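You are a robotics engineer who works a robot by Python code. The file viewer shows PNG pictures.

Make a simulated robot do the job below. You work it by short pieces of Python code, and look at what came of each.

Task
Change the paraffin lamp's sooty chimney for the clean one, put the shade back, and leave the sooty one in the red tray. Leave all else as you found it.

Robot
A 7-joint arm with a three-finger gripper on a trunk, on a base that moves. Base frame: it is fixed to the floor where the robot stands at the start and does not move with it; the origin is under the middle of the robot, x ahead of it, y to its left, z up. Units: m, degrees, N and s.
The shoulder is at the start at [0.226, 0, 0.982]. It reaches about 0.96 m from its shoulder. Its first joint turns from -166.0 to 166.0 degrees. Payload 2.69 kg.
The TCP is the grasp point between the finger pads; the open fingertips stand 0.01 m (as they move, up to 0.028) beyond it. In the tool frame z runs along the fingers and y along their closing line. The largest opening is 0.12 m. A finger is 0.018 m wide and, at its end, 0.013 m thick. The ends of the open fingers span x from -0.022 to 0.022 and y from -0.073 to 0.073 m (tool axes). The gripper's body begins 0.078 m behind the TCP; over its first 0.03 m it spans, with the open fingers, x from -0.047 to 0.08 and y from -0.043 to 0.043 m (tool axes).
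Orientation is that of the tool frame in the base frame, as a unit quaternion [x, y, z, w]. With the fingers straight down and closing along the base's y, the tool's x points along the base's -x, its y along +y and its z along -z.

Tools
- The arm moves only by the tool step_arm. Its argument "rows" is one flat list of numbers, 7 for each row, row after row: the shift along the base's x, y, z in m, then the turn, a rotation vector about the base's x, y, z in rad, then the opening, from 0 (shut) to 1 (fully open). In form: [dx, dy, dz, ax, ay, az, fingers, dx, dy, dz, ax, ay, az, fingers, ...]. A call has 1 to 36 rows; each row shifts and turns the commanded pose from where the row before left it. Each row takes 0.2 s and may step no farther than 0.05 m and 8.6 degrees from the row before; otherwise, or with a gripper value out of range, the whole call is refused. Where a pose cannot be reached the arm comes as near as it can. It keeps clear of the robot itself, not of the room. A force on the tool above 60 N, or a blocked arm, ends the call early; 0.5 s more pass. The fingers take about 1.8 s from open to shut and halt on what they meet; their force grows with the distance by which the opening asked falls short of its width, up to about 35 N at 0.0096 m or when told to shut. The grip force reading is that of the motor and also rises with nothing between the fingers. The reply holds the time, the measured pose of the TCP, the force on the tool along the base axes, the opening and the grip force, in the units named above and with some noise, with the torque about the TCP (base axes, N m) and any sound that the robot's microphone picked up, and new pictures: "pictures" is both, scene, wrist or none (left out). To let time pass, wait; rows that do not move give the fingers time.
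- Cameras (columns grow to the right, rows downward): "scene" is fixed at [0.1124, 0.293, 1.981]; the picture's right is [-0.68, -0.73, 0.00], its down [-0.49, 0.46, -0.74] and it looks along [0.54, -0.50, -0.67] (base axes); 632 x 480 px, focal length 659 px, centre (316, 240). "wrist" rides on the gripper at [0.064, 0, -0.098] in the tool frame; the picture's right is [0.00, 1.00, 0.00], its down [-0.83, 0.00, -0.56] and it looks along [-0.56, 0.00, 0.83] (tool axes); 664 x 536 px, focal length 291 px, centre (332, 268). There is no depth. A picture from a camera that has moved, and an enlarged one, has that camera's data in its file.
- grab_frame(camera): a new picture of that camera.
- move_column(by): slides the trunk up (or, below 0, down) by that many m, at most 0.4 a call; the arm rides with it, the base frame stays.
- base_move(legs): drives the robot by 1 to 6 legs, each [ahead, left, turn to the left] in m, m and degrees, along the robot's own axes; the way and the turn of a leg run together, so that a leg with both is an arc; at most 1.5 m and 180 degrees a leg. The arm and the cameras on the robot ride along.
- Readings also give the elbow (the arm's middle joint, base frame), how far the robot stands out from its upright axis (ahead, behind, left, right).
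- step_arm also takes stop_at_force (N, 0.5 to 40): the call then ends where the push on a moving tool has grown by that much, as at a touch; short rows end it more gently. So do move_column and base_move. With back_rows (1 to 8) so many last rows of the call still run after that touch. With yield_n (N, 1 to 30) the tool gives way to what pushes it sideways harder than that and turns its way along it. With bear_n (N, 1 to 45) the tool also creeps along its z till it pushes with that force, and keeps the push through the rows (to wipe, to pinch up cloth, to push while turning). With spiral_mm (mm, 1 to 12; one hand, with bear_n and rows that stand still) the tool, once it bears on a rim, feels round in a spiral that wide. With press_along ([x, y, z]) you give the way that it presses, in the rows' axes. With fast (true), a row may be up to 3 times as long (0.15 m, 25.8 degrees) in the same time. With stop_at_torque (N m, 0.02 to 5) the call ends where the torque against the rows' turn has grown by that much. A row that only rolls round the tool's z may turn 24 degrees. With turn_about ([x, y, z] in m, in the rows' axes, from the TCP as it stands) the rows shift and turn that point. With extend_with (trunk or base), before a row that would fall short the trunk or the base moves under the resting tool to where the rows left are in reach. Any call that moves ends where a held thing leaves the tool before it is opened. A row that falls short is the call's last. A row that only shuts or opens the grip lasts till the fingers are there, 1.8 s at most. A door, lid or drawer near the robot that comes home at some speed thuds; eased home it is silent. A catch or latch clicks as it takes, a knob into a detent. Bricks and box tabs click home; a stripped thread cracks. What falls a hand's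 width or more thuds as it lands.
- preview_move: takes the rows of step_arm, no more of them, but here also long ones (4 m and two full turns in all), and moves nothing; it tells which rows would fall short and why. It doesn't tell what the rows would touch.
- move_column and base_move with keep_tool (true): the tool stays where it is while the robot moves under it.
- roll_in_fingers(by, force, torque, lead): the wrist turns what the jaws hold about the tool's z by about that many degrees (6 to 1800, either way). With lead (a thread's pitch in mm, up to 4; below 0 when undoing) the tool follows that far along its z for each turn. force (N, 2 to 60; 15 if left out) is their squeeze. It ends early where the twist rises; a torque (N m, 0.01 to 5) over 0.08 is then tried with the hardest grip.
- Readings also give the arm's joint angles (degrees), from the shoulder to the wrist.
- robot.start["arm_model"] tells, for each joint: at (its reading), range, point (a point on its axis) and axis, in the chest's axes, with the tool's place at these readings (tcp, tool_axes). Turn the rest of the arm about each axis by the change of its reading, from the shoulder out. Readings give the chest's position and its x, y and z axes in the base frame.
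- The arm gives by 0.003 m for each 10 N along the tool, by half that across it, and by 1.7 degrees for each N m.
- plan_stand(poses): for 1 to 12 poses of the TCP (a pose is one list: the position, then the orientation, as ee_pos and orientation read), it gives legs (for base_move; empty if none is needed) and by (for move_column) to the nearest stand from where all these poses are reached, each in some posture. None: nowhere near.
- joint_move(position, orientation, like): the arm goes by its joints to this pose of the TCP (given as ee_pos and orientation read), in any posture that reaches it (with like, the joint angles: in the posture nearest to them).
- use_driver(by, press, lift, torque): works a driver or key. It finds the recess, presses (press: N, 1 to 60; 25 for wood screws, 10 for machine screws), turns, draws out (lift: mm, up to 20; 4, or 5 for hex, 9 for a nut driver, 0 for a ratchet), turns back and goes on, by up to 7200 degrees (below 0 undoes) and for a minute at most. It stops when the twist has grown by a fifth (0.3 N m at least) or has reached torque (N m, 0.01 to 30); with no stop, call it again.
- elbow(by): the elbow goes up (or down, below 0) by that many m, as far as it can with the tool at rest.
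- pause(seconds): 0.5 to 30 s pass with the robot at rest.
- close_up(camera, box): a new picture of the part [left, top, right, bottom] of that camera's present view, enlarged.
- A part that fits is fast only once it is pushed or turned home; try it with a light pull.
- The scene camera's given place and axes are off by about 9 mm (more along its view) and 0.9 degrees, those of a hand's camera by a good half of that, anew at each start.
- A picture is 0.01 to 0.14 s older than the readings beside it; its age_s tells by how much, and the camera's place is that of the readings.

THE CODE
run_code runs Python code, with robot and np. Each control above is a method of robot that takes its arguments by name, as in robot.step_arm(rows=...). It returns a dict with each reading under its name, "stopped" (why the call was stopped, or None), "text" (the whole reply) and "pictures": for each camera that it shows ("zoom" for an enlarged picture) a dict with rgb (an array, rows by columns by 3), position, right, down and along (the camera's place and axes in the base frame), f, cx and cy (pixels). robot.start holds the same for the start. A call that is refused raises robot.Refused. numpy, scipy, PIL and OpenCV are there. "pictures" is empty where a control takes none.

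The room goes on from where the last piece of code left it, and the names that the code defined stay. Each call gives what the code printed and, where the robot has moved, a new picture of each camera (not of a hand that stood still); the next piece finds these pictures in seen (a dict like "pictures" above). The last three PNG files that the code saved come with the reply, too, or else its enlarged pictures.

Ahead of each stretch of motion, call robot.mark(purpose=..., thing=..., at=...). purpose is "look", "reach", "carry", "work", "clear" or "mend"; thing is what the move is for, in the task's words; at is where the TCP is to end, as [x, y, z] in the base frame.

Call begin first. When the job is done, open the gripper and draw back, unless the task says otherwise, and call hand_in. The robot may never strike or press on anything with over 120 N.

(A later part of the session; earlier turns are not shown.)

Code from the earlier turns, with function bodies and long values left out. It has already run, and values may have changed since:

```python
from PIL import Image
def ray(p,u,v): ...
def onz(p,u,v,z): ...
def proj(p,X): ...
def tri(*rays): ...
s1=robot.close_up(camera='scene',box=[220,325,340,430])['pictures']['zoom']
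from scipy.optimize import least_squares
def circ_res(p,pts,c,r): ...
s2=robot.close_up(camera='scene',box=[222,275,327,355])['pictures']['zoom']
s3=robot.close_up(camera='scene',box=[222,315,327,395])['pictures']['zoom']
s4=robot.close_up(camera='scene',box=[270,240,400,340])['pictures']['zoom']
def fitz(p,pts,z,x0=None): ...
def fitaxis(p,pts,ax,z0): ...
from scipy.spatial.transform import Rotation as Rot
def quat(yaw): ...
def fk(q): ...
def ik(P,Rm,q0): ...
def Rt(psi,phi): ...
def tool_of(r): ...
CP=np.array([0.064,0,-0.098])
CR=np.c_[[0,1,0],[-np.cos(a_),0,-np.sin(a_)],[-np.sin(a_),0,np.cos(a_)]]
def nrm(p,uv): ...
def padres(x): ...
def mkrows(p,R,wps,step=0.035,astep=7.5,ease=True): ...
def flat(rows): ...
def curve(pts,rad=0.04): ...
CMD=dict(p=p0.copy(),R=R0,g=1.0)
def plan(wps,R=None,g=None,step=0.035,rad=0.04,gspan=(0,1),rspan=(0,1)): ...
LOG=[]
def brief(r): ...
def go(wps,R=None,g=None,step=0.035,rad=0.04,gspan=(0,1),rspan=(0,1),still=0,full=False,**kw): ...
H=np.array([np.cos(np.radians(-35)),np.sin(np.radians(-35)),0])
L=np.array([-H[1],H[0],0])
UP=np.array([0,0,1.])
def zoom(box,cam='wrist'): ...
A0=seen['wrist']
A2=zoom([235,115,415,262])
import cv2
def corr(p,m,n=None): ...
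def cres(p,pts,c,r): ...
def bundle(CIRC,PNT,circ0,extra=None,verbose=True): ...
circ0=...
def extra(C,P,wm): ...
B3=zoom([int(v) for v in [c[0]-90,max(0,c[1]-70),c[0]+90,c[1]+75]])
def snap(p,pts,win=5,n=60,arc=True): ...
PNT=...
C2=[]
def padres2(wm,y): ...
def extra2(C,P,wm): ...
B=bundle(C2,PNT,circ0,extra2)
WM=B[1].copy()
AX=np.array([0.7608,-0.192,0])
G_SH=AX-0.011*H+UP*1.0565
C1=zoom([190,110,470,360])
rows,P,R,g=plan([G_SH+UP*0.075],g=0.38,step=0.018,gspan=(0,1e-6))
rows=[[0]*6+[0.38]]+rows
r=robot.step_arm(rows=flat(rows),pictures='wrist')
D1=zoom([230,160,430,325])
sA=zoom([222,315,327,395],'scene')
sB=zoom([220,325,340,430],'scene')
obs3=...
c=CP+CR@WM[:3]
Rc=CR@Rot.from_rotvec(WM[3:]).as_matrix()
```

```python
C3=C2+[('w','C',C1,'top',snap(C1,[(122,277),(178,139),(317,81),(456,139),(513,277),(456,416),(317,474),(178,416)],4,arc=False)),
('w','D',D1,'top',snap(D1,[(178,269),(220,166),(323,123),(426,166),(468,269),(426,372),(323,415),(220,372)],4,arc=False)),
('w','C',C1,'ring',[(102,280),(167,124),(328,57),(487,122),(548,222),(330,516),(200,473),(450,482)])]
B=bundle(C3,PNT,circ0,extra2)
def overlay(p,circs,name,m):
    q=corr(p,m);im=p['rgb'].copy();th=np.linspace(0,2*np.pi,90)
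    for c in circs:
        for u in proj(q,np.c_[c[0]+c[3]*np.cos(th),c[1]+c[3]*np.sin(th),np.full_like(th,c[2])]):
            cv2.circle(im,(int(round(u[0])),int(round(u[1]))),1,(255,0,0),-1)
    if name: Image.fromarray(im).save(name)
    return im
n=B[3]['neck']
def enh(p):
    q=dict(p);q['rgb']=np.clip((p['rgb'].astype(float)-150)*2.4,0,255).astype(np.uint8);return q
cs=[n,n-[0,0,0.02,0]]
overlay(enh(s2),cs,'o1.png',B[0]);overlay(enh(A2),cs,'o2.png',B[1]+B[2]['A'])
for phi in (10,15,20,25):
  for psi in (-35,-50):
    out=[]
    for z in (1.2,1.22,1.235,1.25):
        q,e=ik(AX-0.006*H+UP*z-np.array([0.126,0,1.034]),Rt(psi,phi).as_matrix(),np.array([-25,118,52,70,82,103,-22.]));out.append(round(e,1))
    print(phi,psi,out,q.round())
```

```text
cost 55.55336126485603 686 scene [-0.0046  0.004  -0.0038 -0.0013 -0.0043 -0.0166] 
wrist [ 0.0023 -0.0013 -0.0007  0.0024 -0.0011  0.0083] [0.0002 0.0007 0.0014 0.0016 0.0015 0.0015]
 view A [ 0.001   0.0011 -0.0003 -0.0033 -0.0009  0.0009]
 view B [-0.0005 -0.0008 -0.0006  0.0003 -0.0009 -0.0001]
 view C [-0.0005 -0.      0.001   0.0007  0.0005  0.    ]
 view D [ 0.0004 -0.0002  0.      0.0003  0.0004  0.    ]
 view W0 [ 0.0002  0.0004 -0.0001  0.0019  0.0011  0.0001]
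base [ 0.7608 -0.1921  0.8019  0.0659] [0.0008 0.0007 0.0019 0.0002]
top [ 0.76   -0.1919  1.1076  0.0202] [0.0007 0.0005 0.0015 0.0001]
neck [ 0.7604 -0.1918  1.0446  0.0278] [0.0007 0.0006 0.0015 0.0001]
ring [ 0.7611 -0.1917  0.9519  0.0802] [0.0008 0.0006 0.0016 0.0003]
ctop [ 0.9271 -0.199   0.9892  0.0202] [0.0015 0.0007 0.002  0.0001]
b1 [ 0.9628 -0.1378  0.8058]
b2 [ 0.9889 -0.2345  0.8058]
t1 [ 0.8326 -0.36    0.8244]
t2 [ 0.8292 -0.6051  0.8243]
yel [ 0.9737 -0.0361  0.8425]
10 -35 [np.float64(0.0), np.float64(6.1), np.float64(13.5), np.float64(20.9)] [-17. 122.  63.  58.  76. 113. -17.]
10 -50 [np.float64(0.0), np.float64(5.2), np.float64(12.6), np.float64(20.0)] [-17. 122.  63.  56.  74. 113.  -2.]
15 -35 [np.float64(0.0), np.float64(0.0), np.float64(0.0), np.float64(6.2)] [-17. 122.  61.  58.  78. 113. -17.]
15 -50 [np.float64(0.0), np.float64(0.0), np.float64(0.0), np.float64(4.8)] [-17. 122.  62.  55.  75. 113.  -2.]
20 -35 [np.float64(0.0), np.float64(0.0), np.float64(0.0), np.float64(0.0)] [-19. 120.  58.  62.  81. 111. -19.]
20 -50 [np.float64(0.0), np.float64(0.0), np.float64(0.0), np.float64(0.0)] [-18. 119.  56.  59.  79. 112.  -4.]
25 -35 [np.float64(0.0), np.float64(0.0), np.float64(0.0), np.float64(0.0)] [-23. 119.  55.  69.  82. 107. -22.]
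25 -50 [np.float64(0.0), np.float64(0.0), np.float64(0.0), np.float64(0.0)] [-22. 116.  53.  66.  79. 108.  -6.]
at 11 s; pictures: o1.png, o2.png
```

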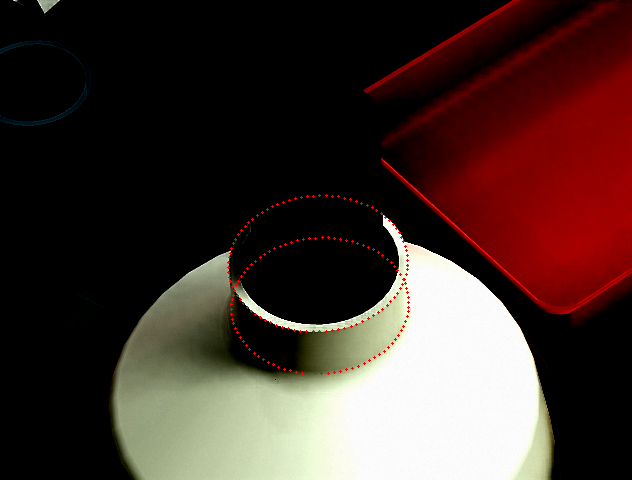

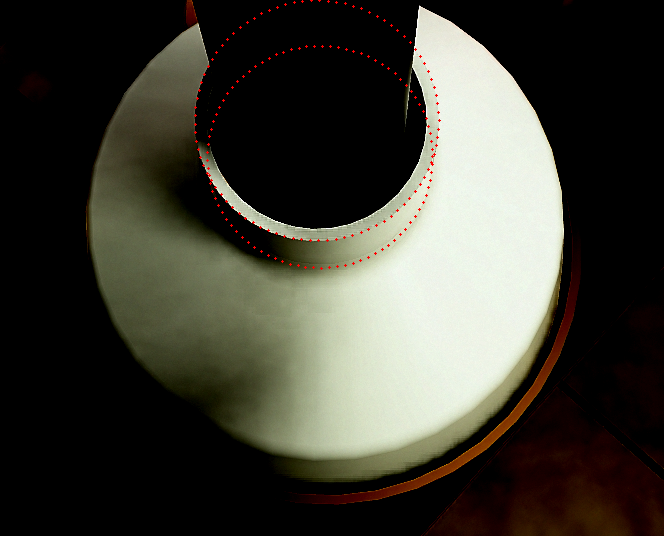

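```python
WM=B[1].copy();SC=B[0].copy()
AX=np.array([0.7606,-0.1918,0])
RS=Rt(-35,15)
G_SH=AX-0.0041*H+0.0005*L+UP*1.0535
wps=[(G_SH,RS,.6),(G_SH+UP*0.12,RS,.6),(G_SH+UP*0.16,RS,.6),(G_SH+UP*0.18,RS,.6),(G_SH+UP*0.19-0.008*H,Rt(-35,20),.6),((0.755,-0.09,1.243),Rt(-35,20),.6),((0.77,0.0,1.15),RS,.6),((0.77,0.01,0.905),RS,.6)]
print(robot.preview_move(rows=flat(mkrows(CMD['p'],CMD['R'],wps,step=1,astep=100)))['text'])
robot.mark(purpose='mend',thing='shade',at=list(G_SH))
rows,P,R,g=plan([G_SH],R=RS,g=0.58,step=0.016,gspan=(0,1e-6))
rows=[[0]*6+[0.58]]+rows
r=robot.step_arm(rows=flat(rows),pictures='wrist');LOG.append(r);CMD.update(p=P,R=R,g=0.58);brief(r);print(r['text'])
E0=r['pictures']['wrist'];E1=zoom([200,130,460,340]);E2=zoom([240,295,330,375],'scene')
```

```text
would fall short: row 4 (row 4: joint 2, 6 at its end (1 is at the shoulder); short by 0.016 m and 0.0 degrees; another posture of the arm reaches the last pose; with extend_with the robot looks for a place from which the rows are in reach)
t 13.1 pos [ 0.7577 -0.1889  1.0437] err [ 0.2  0.1 -9.8] rot err [ 0.22 -0.26 -0.18] F [0.2, -0.2, 0.2] T [0.0, 0.0, 0.01] w 0.0694 gf 0.0 stop None
time: 13.1
ee_pos: [0.7577, -0.1889, 1.0437]
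orientation: [0.945, -0.3, 0.126, 0.037]
wrist_force: [0.2, -0.2, 0.2]
torque: [0.0, 0.0, 0.01]
grip_width: 0.0694
grip_force: 0.0
joint angles: [-27.4, 109.6, 66.9, 84.2, 78.9, 100.6, -27.3]
elbow: [0.5369, 0.125, 1.1179]
joints allow a turn about the tool's z of: [200.0, -150.0]
trunk travel left (down, up): [-0.56, 0.054]
robot x, y, heading: [-0.0024, -0.0009, 0.1]
stands out: [0.807, 0.306, 0.306, 0.306]
chest position: [0.1261, 0.0002, 0.9826]
chest axes: [[1.0, 0.0, 0.0001], [0.0, 1.0, 0.0], [-0.0001, 0.0, 1.0]]
at 13 s; pictures: scene, wrist, 046_zoom.png, 047_zoom.png
```

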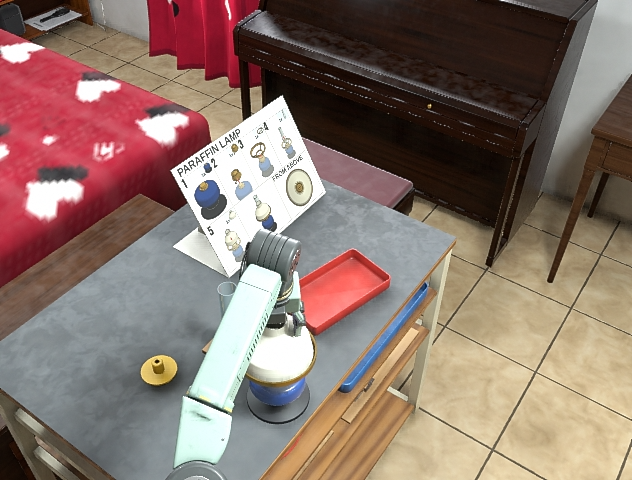

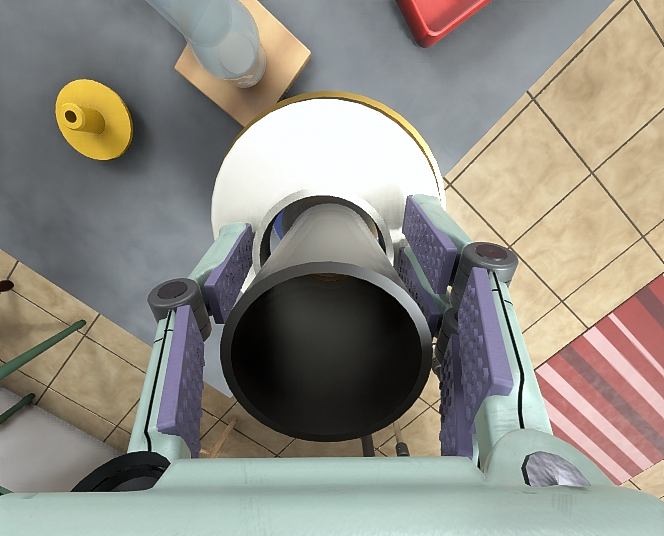

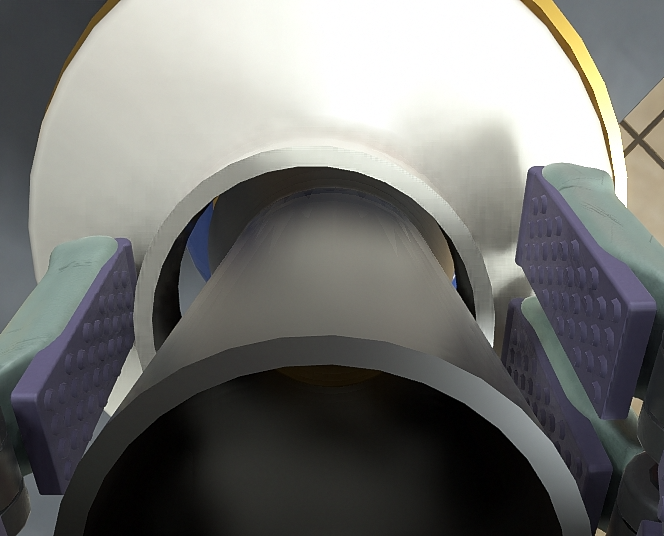

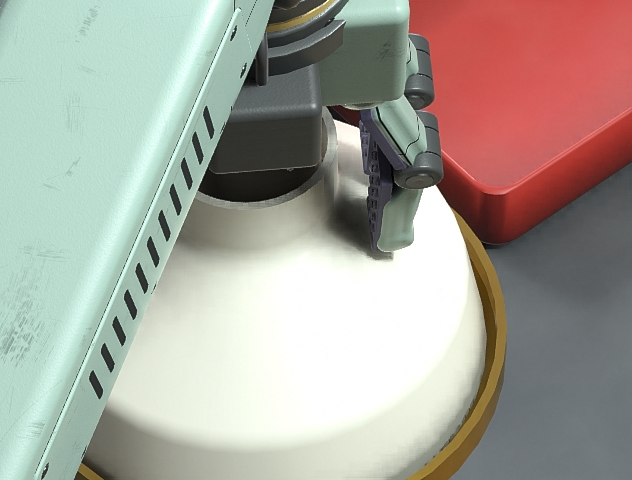

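```python
CMD['p']=CMD['p']+np.array([-0.00025,0,-0.010]);CMD['R']=Rot.from_rotvec(np.radians([0.08,-0.1,-0.12]))*CMD['R']
def send(rows,P,R,g,**kw):
    r=robot.step_arm(rows=flat(rows),**kw);LOG.append(r);CMD.update(p=np.array(P),R=R,g=g);brief(r)
    ex=[l for l in r['text'].split('\n') if not l.startswith(('time','ee_pos','orientation','wrist_force','torque','grip_','robot x','stands','chest axes','joints allow','trunk'))];print(ex)
    if r['stopped'] and 'measured' in r['stopped']: CMD['p'],CMD['R']=tool_of(r)
    return r
q=corr(E1,WM);pp=snap(E1,[(134,325),(150,250),(200,185),(260,154),(315,146),(375,154),(435,190),(480,250),(495,330)],4)
print(least_squares(lambda x:cres(q,pp,x,0.0278)*800,[0.76,-0.19,1.044],x_scale=1e-3).x)
G_SH=AX-0.0041*H+0.0005*L+UP*1.0525
robot.mark(purpose='mend',thing='shade',at=list(G_SH))
d=G_SH-CMD['p'];rv=(RS*CMD['R'].inv()).as_rotvec()
rows=[list(d*0.6)+list(rv/2)+[0.58],list(d*0.4)+list(rv/2)+[0.52],[0]*6+[0.33],[0]*6+[0.33],[0]*6+[0.33]]
r=send(rows,G_SH,RS,0.33,pictures='wrist')
F1=zoom([200,130,460,340]);F2=zoom([240,295,330,375],'scene')
```

```text
[ 0.76103982 -0.18970288  1.0446152 ]
t 14.9 pos [ 0.7579 -0.1889  1.0522] err [ 0.4  0.1 -0.3] rot err [-0.16  0.1  -0.14] F [-1.3, -0.5, 0.2] T [0.01, -0.02, 0.03] w 0.0531 gf 34.3 stop None
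['mean force: [0.46, 0.43, 0.38]', 'joint angles: [-27.1, 110.1, 66.4, 82.9, 78.3, 101.2, -26.9]', 'elbow: [0.5372, 0.1243, 1.1221]', 'chest position: [0.1261, 0.0002, 0.9826]']
at 15 s; pictures: scene, wrist, 050_zoom.png, 051_zoom.png
```

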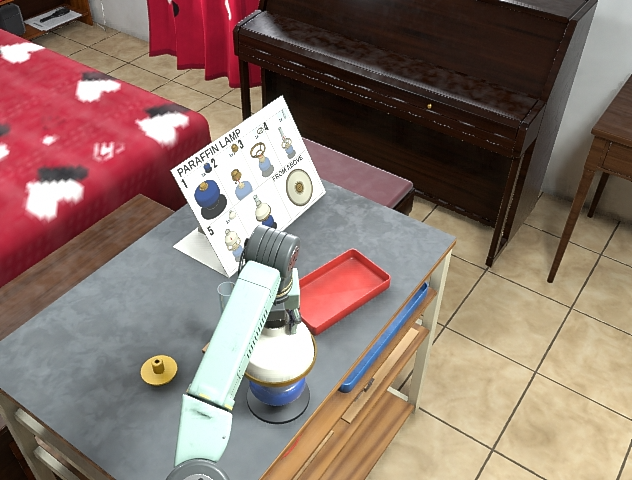

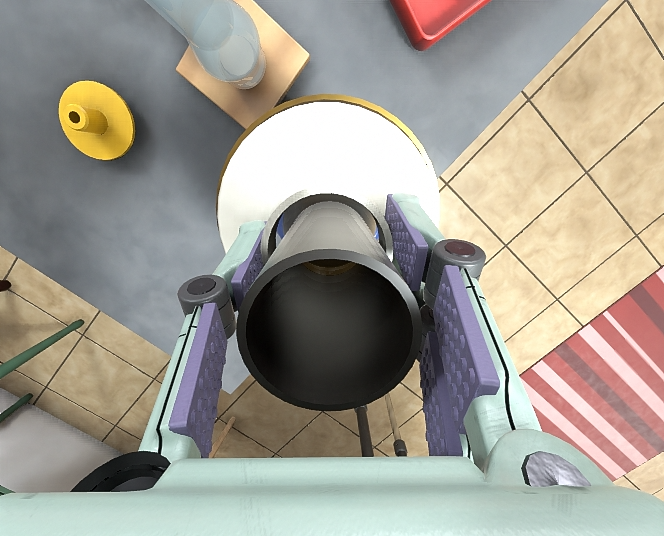

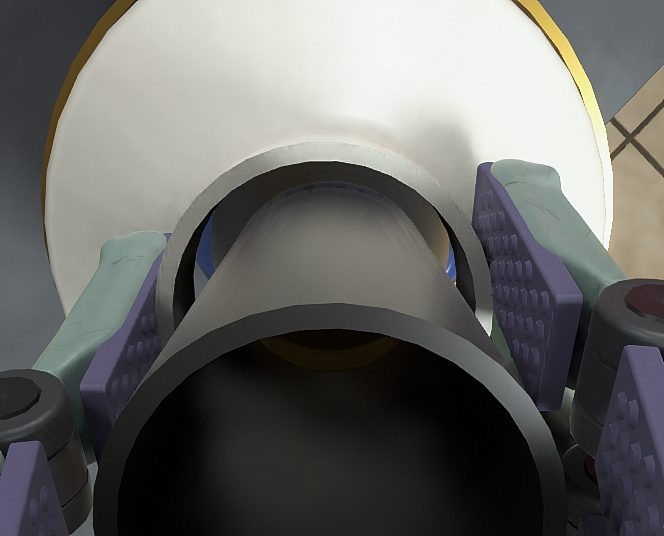

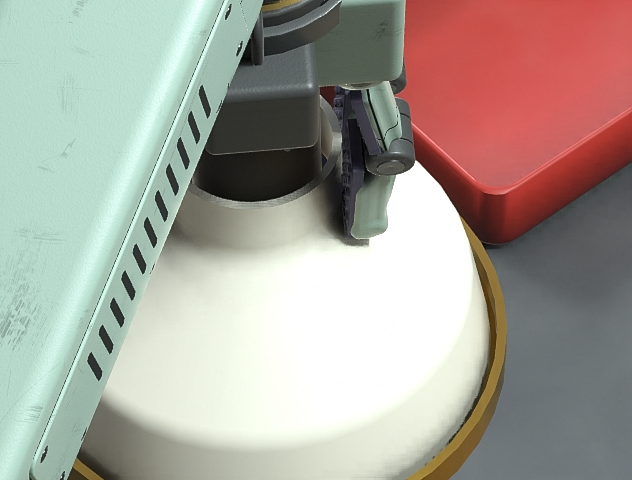

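```python
robot.mark(purpose='carry',thing='shade',at=list(G_SH+UP*0.008))
rows=[[0,0,0.002,0,0,0,0.33],[0,0,0.003,0,0,0,0.33],[0,0,0.003,0,0,0,0.33]]+[[0]*6+[0.33]]*3
r=send(rows,G_SH+UP*0.008,RS,0.33,pictures='wrist')
G1=zoom([200,130,460,340]);G2=zoom([240,295,330,375],'scene');G3=zoom([220,325,340,430],'scene')
```

```text
t 16.2 pos [ 0.7577 -0.1899  1.0606] err [ 0.2 -0.9  0.1] rot err [-0.16  0.1  -0.14] F [-0.7, -0.1, -2.6] T [0.0, -0.03, 0.0] w 0.0531 gf 35.0 stop None
['mean force: [-0.03, -0.12, -2.45]', 'joint angles: [-26.8, 110.9, 66.1, 81.8, 77.8, 101.8, -26.4]', 'elbow: [0.5355, 0.1173, 1.1209]', 'chest position: [0.1263, 0.0002, 0.9825]']
at 16 s; pictures: scene, wrist, 054_zoom.png, 055_zoom.png, 056_zoom.png
```

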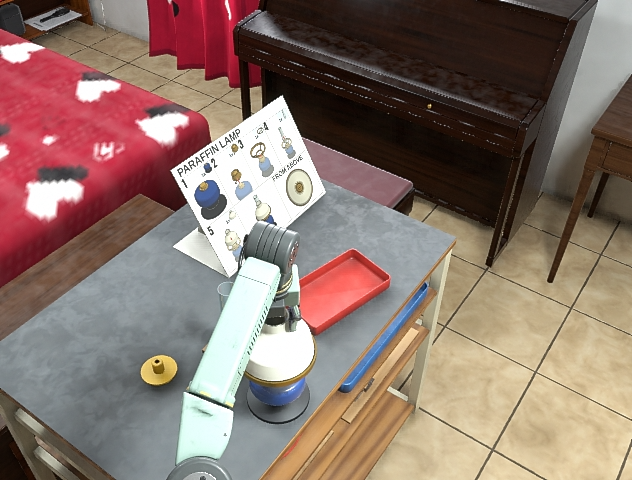

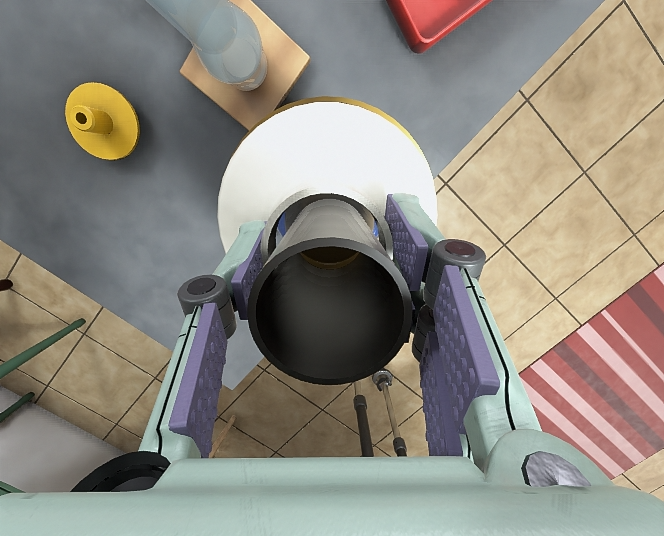

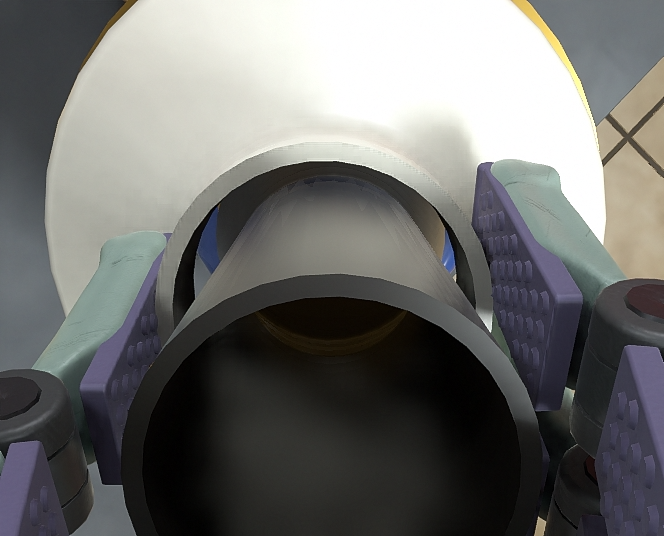

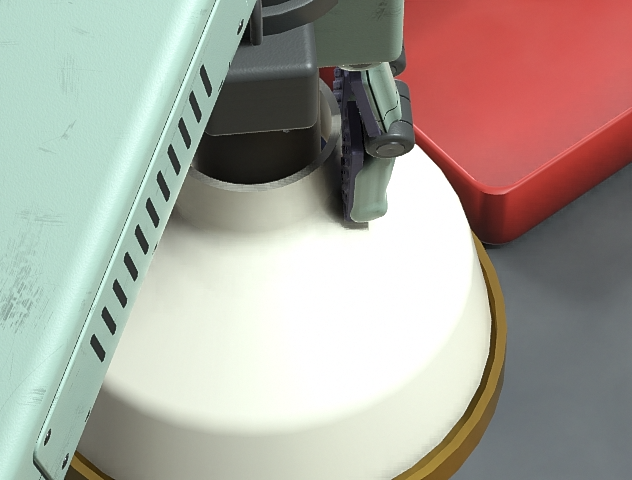

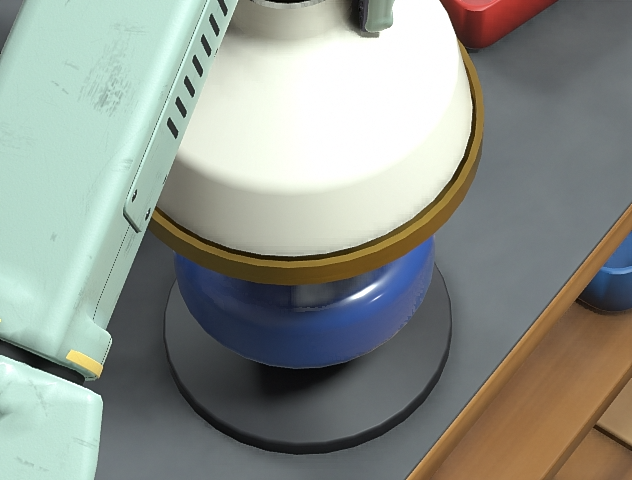

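```python
robot.mark(purpose='carry',thing='shade',at=list(CMD['p']+UP*0.05))
r=robot.move_column(by=0.05);LOG.append(r);CMD['p']=CMD['p']+UP*0.05;brief(r);print(r['text'])
PARK=np.array([0.775,0.0,0.0])
wps=[(G_SH+UP*0.12,RS,.33),(G_SH+UP*0.17,RS,.33),(G_SH+UP*0.183,RS,.33),(G_SH+UP*0.19+[0,0.02,0],RS,.33),((0.76,-0.09,1.24),RS,.33),((0.775,0.0,1.15),RS,.33),((0.775,0.0,0.90),RS,.33)]
print(robot.preview_move(rows=flat(mkrows(CMD['p'],CMD['R'],wps,step=1,astep=100)))['text'])
H1=zoom([200,130,460,340]);H2=zoom([220,290,340,400],'scene')
qA=corr(A0,WM)
print([onz(qA,*uv,0.795).round(3) for uv in [(233,392),(0,185),(580,0),(173,161)]])
```

```text
t 17.4 pos [ 0.7582 -0.1883  1.1107] err [0.7 0.7 0.2] rot err [-0.02  0.17 -0.13] F [-0.6, 1.1, -2.7] T [0.02, 0.03, 0.0] w 0.0531 gf 35.2 stop None
time: 17.4
ee_pos: [0.7582, -0.1883, 1.1107]
orientation: [0.945, -0.299, 0.123, 0.04]
wrist_force: [-0.6, 1.1, -2.7]
torque: [0.02, 0.03, 0.0]
grip_width: 0.0531
grip_force: 35.2
joint angles: [-26.5, 110.7, 65.8, 81.6, 78.1, 102.2, -26.5]
elbow: [0.5386, 0.1191, 1.1735]
trunk travel left (down, up): [-0.61, 0.004]
robot x, y, heading: [-0.0024, -0.0009, 0.1]
stands out: [0.808, 0.306, 0.306, 0.306]
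chest position: [0.1271, 0.0013, 1.0319]
chest axes: [[1.0, 0.0, -0.0004], [0.0, 1.0, 0.0001], [0.0004, -0.0001, 1.0]]
every row is in reach
[array([0.611, 0.103, 0.795]), array([1.123, 0.23 , 0.795]), array([ 0.816, -0.77 ,  0.795]), array([ 0.988, -0.032,  0.795])]
at 17 s; pictures: scene, wrist, 060_zoom.png, 061_zoom.png
```

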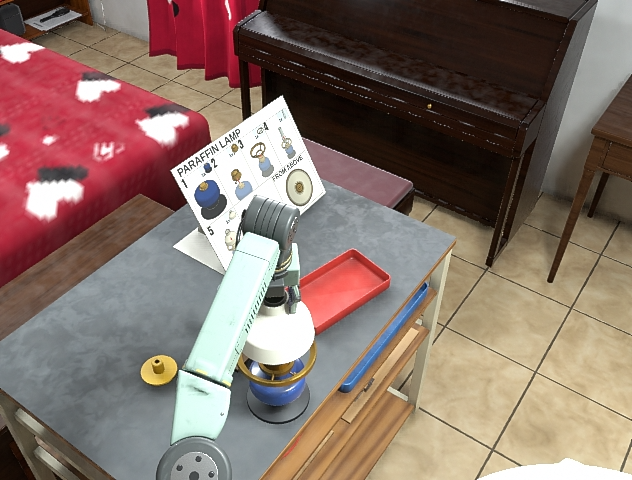

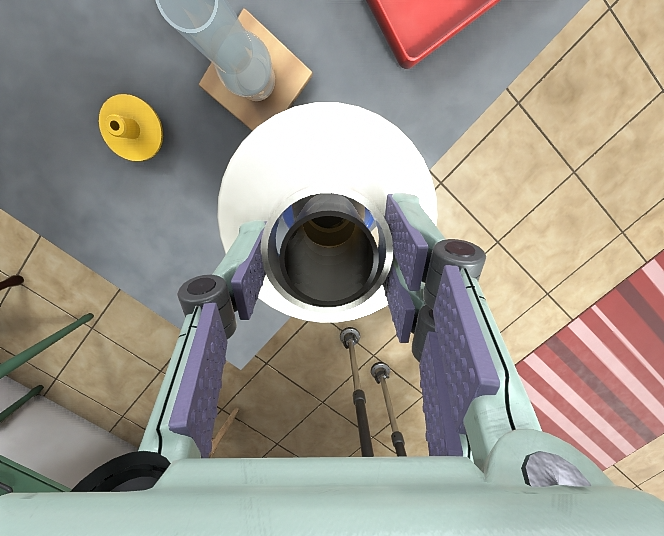

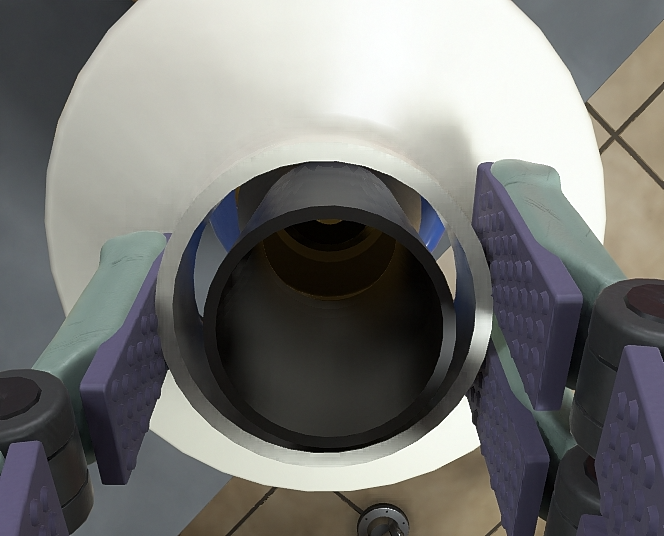

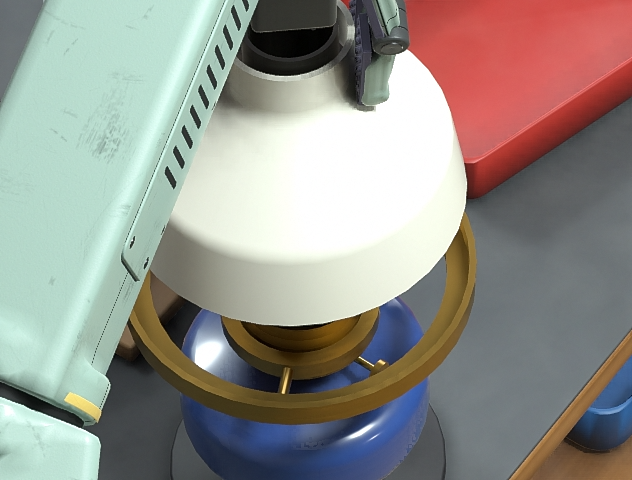

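```python
PARK=np.array([0.772,0.007,0.0]);ZT=1.243
robot.mark(purpose='carry',thing='shade',at=[0.772,0.007,0.903])
top=G_SH.copy();top[2]=ZT
rows,P,R,g=plan([top,PARK+UP*ZT,PARK+UP*0.917],step=0.032,rad=[0.035,0.10])
pv=robot.preview_move(rows=flat(rows))['text'];print(len(rows),pv)
pp=CMD['p']+np.cumsum(np.array(rows)[:,:3],0);print(np.c_[pp[:,1]-G_SH[1],pp[:,2]-0.1085-1.108].round(3)[3:13])
if pv.startswith('every'):
    r=send(rows,P,R,g,pictures='none')
    if not r['stopped']:
        rows=[[0,0,-0.003,0,0,0,g]]*8
        r=send(rows,P-UP*0.024,R,g,stop_at_force=2.5,pictures='none')
```

```text
21 every row is in reach
[[ 0.    -0.011]
 [ 0.01   0.019]
 [ 0.04   0.026]
 [ 0.071  0.026]
 [ 0.103  0.026]
 [ 0.134  0.022]
 [ 0.163  0.009]
 [ 0.184 -0.015]
 [ 0.194 -0.045]
 [ 0.196 -0.077]]
t 22.1 pos [0.7673 0.0062 0.918 ] err [-4.7 -0.8  1. ] rot err [-0.1  -0.04 -0.01] F [-0.2, 0.4, -1.9] T [0.02, 0.0, -0.02] w 0.0531 gf 34.7 stop None
['joint angles: [-55.3, 92.4, 75.2, 102.1, 87.6, 89.2, -12.3]', 'elbow: [0.4584, 0.2754, 1.0591]', 'chest position: [0.1269, 0.0014, 1.032]']
t 23.9 pos [0.7717 0.0078 0.9023] err [-0.3  0.8  9.3] rot err [-0.1  -0.04 -0.01] F [0.6, -0.6, -1.0] T [0.01, 0.03, -0.01] w 0.0531 gf 35.3 stop stopped in row 7: the force on the tool changed by as much as was asked; the commanded pose now lies on the row's line, as far along as the tool got
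['joint angles: [-55.4, 91.3, 76.7, 102.3, 88.9, 88.0, -12.1]', 'elbow: [0.4621, 0.278, 1.0501]', 'chest position: [0.1268, 0.0014, 1.0319]', "stopped in row 7: the force on the tool changed by as much as was asked; the commanded pose now lies on the row's line, as far along as the tool got"]
at 24 s; pictures: scene, wrist
```

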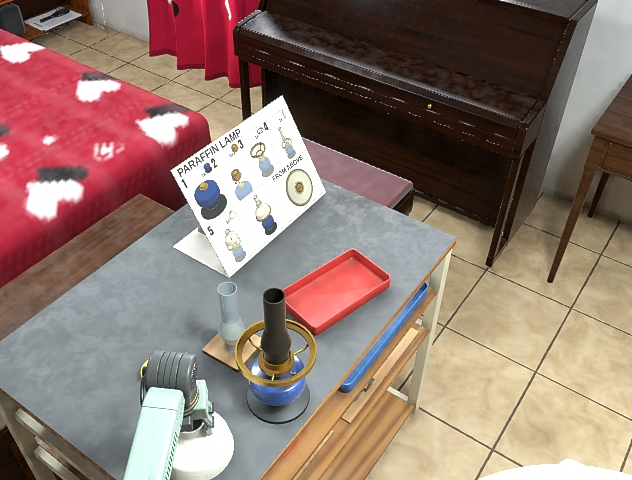

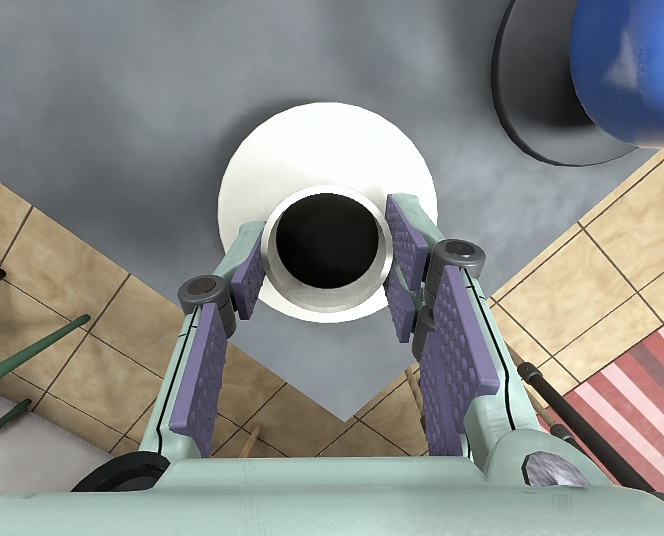

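```python
CMD['p']=np.array([0.772,0.007,0.9023]);G_PARK=CMD['p'].copy()
I1=zoom([222,310,327,390],'scene');I2=zoom([222,275,327,355],'scene');I3=zoom([185,275,290,378],'scene')
```

```text
at 24 s; pictures: 067_zoom.png, 068_zoom.png, 069_zoom.png
```

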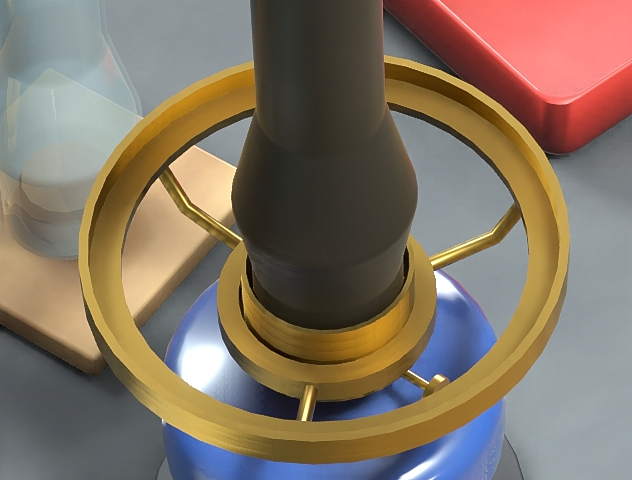

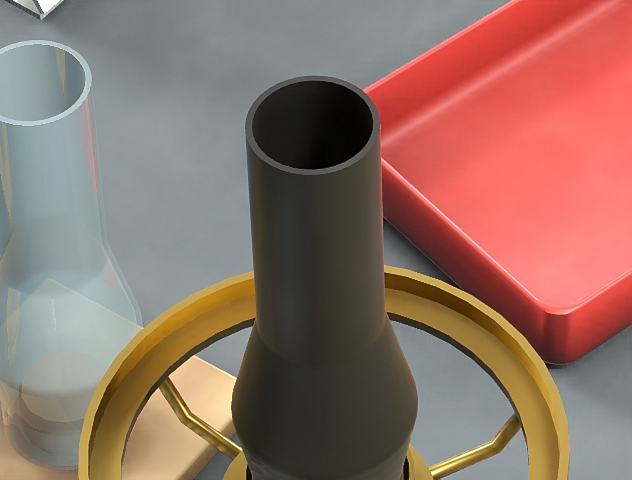

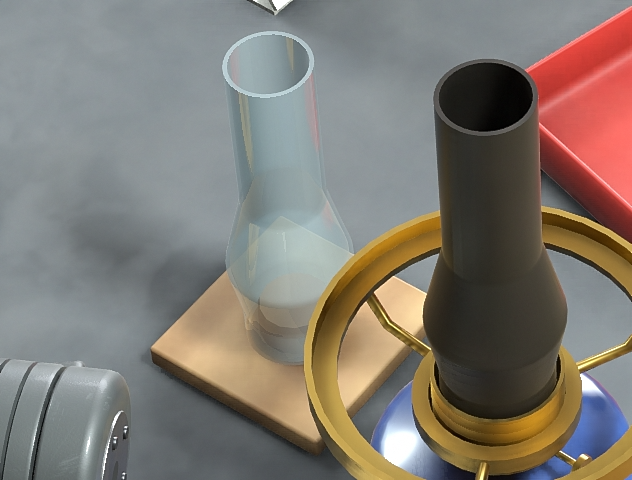

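```python
qI=corr(I1,SC)
print('collar',fitaxis(qI,[(240,278),(248,300),(280,326),(328,335),(375,322),(405,293),(415,262)],AX[:2],0.95))
print('hub',fitaxis(qI,[(217,295),(228,335),(270,371),(328,383),(390,366),(427,325),(437,285)],AX[:2],0.95))
print('bulge',fitaxis(qI,[(231,200),(245,237),(285,263),(326,268),(370,258),(405,230),(418,190)],AX[:2],0.99))
print('tube end',fitaxis(qI,[(255,110),(275,145),(322,160),(368,143),(387,106)],AX[:2],1.0))
q3=corr(I3,SC)
print('clean foot',fitaxis(q3,[(243,328),(252,348),(270,360),(290,364),(303,362)],np.array([0.927,-0.199]),0.81))
print('peg top',fitaxis(corr(B3,WM),[(385,461),(432,414),(479,462),(433,510)],np.array([0.927,-0.199]),0.83))
print('tray',[onz(qA,*uv,0.824).round(3) for uv in [(384,120),(335,45),(512,31)]],[onz(corr(s4,SC),*q,0.824).round(3) for q in [(220,423),(590,178),(402,37),(45,255)]])
RC=Rt(-35,36)
TR=np.array([0.89,-0.445,0])
wps=[(G_PARK+UP*0.06,RS,.6),(AX-0.05*H+UP*1.13,RC,.6),(AX+UP*1.075,RC,.6),(AX+UP*1.15,RC,.6),((0.83,-0.32,1.13),RC,.6),(TR+UP*1.04,RC,.6),(TR+UP*0.945,RC,.6),(TR-0.03*H+UP*1.04,RC,.6),((0.9,-0.19,1.04),RC,.6),((0.927,-0.199,0.955),RC,.6),((0.927,-0.199,1.10),RC,.6),((0.88,-0.199,1.15),RC,.6),(AX+UP*1.15,RC,.6)]
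print(robot.preview_move(rows=flat(mkrows(CMD['p'],CMD['R'],wps,step=1,astep=100)))['text'])
```

```text
collar (np.float64(0.0007835717469693521), np.float64(0.9400000000000001), array([ 0.76031794, -0.19106896]), np.float64(0.02887319410923864))
hub (np.float64(0.0007108197738558605), np.float64(0.924), array([ 0.76083569, -0.19112939]), np.float64(0.03628856255301496))
bulge (np.float64(0.0005876454062016873), np.float64(0.9760000000000001), array([ 0.7601097 , -0.19147607]), np.float64(0.030147645773480496))
tube end (np.float64(0.0005041906758896), np.float64(1.0180000000000002), array([ 0.76011486, -0.1919373 ]), np.float64(0.02072475002955648))
clean foot (np.float64(0.0016743235972674446), np.float64(0.8080000000000002), array([ 0.92832557, -0.19797715]), np.float64(0.02484314139297627))
peg top (np.float64(0.0002629996739190774), np.float64(0.8240000000000001), array([ 0.92682012, -0.19880813]), np.float64(0.0166143854385659))
tray [array([ 0.829, -0.353,  0.824]), array([ 0.976, -0.361,  0.824]), array([ 0.829, -0.61 ,  0.824])] [array([ 0.831, -0.358,  0.824]), array([ 0.826, -0.609,  0.824]), array([ 0.966, -0.611,  0.824]), array([ 0.97 , -0.365,  0.824])]
every row is in reach
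at 24 s; pictures: scene, wrist
```

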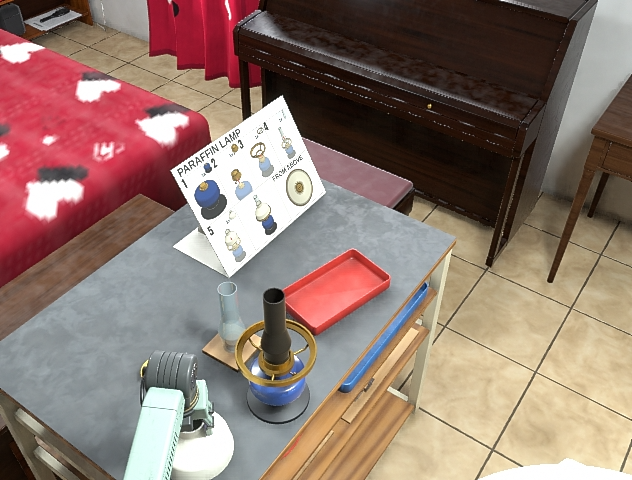

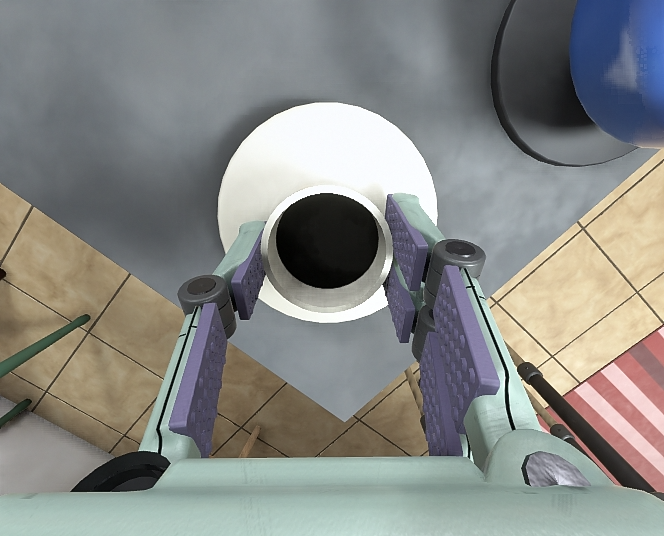

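```python
def handpts(g):
    w=g*0.06;P=[]
    for x in np.linspace(-.022,.022,6):
        for z in np.linspace(-.078,.028,14):
            for s in(-1,1):
                for y in (w,w+0.013,w+(0.02 if z<-0.015 else 0.013)): P.append((x,s*y,z))
    for x in np.linspace(-.047,.08,12):
        for y in np.linspace(-.043,.043,9):
            for z in (-.078,-.11,-.15): P.append((x,y,z))
    return np.array(P)
def clearance(rows,cyls):
    p,R=CMD['p'].copy(),CMD['R'];out=[]
    for rw in rows:
        p=p+rw[:3];R=Rot.from_rotvec(rw[3:6])*R;X=p+R.apply(handpts(rw[6]));o=[]
        for cx,cy,zt,rad in cyls:
            dr=np.maximum(np.hypot(X[:,0]-cx,X[:,1]-cy)-rad,0);dz=np.maximum(X[:,2]-zt,0);o.append(np.hypot(dr,dz).min())
        out.append(o)
    return (np.array(out).T*1000).round().astype(int)
AXS=np.array([0.7601,-0.1918,0])
G_CH=AXS-0.0024*H+UP*1.078
rows,P,R,g=plan([G_PARK+UP*0.10,AXS-0.065*H+UP*1.15+0.005*L,G_CH],R=RC,g=0.6,gspan=(0,1e-6),rspan=(0.1,0.75),rad=[0.06,0.045],step=0.035)
cl=clearance(rows,[(0.76,-0.192,1.108,0.021),(0.7754,0.0046,0.895,0.028),(0.76,-0.192,0.952,0.08)]);print(cl)
if cl[0].min()>=12 and cl[1].min()>=6:
    robot.mark(purpose='clear',thing='shade',at=list(G_PARK))
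    send([[0]*6+[0.6]],CMD['p'],CMD['R'],0.6)
    robot.mark(purpose='reach',thing='sooty chimney',at=list(G_CH))
    r=send(rows,P,R,g,pictures='wrist')
    J0=r['pictures']['wrist'];J1=zoom([210,145,450,345])
```

```text
[[114 114 114 106  93  72  50  32  20  20  15  13  14  15]
 [  8  13  40  69  96 118 139 162 187 214 220 206 197 194]
 [ 63  63  60  58  65  74  85 103 124 144 139 115  99  90]]
t 24.7 pos [0.7718 0.0078 0.9023] err [-0.2  0.8  0. ] rot err [-0.1  -0.04 -0.01] F [-0.7, 0.1, -0.1] T [-0.01, -0.01, 0.01] w 0.0717 gf 0.0 stop None
['mean force: [0.1, -0.03, -0.71]', 'joint angles: [-55.4, 91.3, 76.7, 102.3, 88.9, 88.0, -12.1]', 'elbow: [0.4621, 0.278, 1.0501]', 'chest position: [0.1268, 0.0014, 1.032]']
t 28.0 pos [ 0.7569 -0.1909  1.0795] err [-1.2 -0.5  1.5] rot err [0.2  0.05 0.19] F [0.5, 1.0, 0.0] T [-0.01, 0.01, -0.04] w 0.0717 gf 0.0 stop None
['joint angles: [-40.5, 105.6, 65.3, 105.3, 88.6, 79.3, -35.6]', 'elbow: [0.5085, 0.1967, 1.1421]', 'chest position: [0.1267, 0.0014, 1.0322]']
at 28 s; pictures: scene, wrist, 074_zoom.png
```

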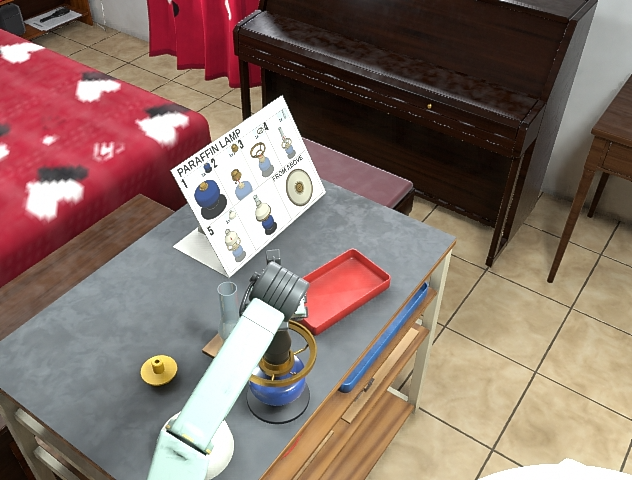

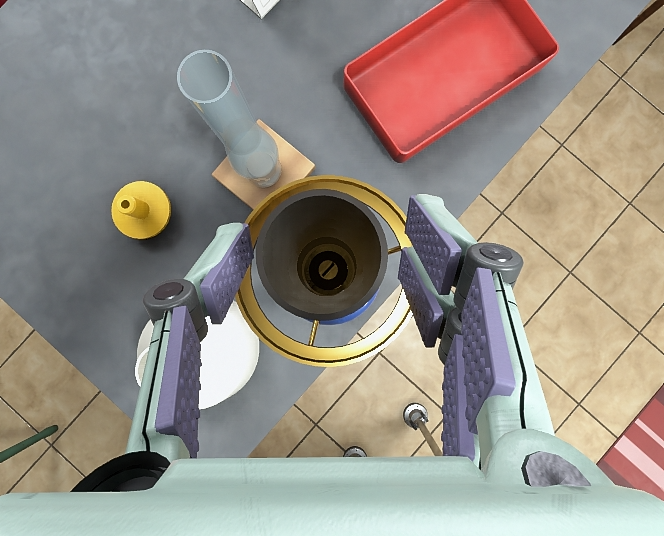

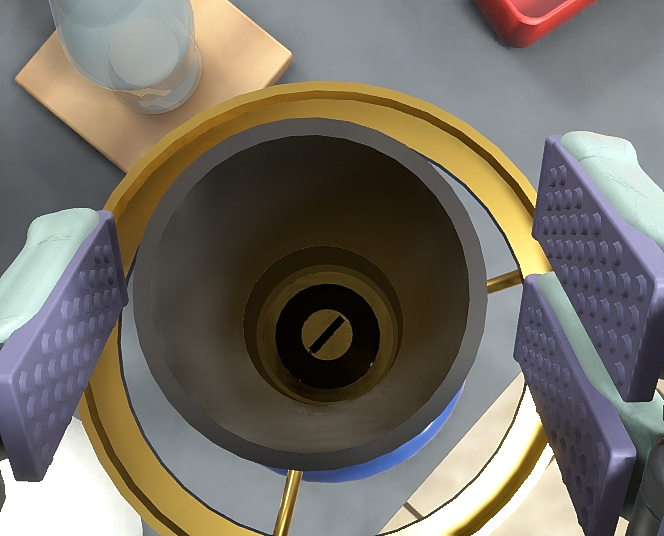

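```python
def cmdcam(p,P=None,R=None):
    P=CMD['p'] if P is None else P;R=CMD['R'] if R is None else R
    M=R.as_matrix()@CR;q=dict(p);q.update(position=P+R.apply(CP),right=M[:,0],down=M[:,1],along=M[:,2]);return corr(q,WM)
def cpts(cx,cy,r,angs=range(0,360,45)): return [(cx+r*np.cos(np.radians(a)),cy+r*np.sin(np.radians(a))) for a in angs]
def fitR(q,pts,Rr,z0): return least_squares(lambda x:cres(q,pts,x,Rr)*800,onz(q,*np.mean(pts,0),z0),x_scale=1e-3).x
def fitZ(q,pts,z):
    c=onz(q,*np.mean(pts,0),z);x=least_squares(lambda x:cres(q,pts,np.r_[x[:2],z],x[2])*800,[c[0],c[1],0.02],x_scale=1e-3).x;return np.r_[x[:2],z],x[2]
def hl(v): return (np.array([v@H,v@L,v[2]])*1000).round(1)
qJ=cmdcam(J1)
t=fitR(qJ,snap(J1,cpts(311,294,177),4,arc=False),0.0202,1.108);print('top',t.round(4),hl(t-CMD['p']))
w_,rw=fitZ(qJ,snap(J1,cpts(327,335,26),3,arc=False),0.955);print('wick',w_.round(4),rw,hl(w_-CMD['p']))
rg,rr_=fitZ(qJ,snap(J1,[(100,212),(150,155),(230,102),(328,81),(430,104),(510,163),(535,192),(78,400),(110,470),(160,527),(545,470),(500,524)],4),0.952);print('ring',rg.round(4),rr_,hl(rg-CMD['p']))
print('given cam vs cmd',hl(corr(J1,WM)['position']-qJ['position']))
```

```text
top [ 0.7615 -0.1916  1.1069] [ 3.5  1.  28.9]
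wick [ 0.7623 -0.1917  0.955 ] 0.007890217985471076 [   4.1    1.3 -123. ]
ring [ 0.763  -0.1913  0.952 ] 0.08017494124084593 [   4.4    2.1 -126. ]
given cam vs cmd [-1.  -2.1  2.6]
at 28 s; pictures: none, as the robot has not moved
```

```python
G_CH=CMD['p']+0.0010*H+0.0007*L;GC=0.25
robot.mark(purpose='reach',thing='sooty chimney',at=list(G_CH))
rows=[list(G_CH-CMD['p'])+[0,0,0,0.5],[0]*6+[GC],[0]*6+[GC]]
r=send(rows,G_CH,RC,GC,pictures='none')
K1=zoom([210,145,450,345]);qK=cmdcam(K1)
if 0.035<r['grip_width']<0.042 and not r['stopped']:
    robot.mark(purpose='carry',thing='sooty chimney',at=list(G_CH+UP*0.02))
    rows=[[0,0,0.005,0,0,0,GC]]*4
    r=send(rows,G_CH+UP*0.02,RC,GC,stop_at_force=5,pictures='none')
    K2=zoom([210,145,450,345]);qK2=cmdcam(K2);K3=zoom([222,310,327,390],'scene')
```

```text
t 29.2 pos [ 0.7569 -0.1915  1.079 ] err [-2.5 -1.1  1. ] rot err [0.17 0.06 0.3 ] F [-0.7, 0.0, 0.7] T [0.0, 0.02, -0.02] w 0.0386 gf 27.1 stop None
['mean force: [-0.07, -0.36, 0.39]', 'joint angles: [-40.4, 105.6, 65.4, 105.0, 88.6, 79.2, -35.4]', 'elbow: [0.5085, 0.1967, 1.1421]', 'chest position: [0.1268, 0.0014, 1.0322]']
t 30.4 pos [ 0.7582 -0.1916  1.0995] err [-1.2 -1.2  1.5] rot err [0.2  0.05 0.19] F [-0.1, 1.2, -0.6] T [0.0, 0.01, 0.03] w 0.0386 gf 27.0 stop None
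['joint angles: [-39.7, 107.1, 64.0, 102.7, 87.0, 80.5, -34.3]', 'elbow: [0.5059, 0.1924, 1.1526]', 'chest position: [0.1268, 0.0014, 1.0322]']
at 30 s; pictures: scene, wrist, 077_zoom.png, 079_zoom.png, 080_zoom.png
```

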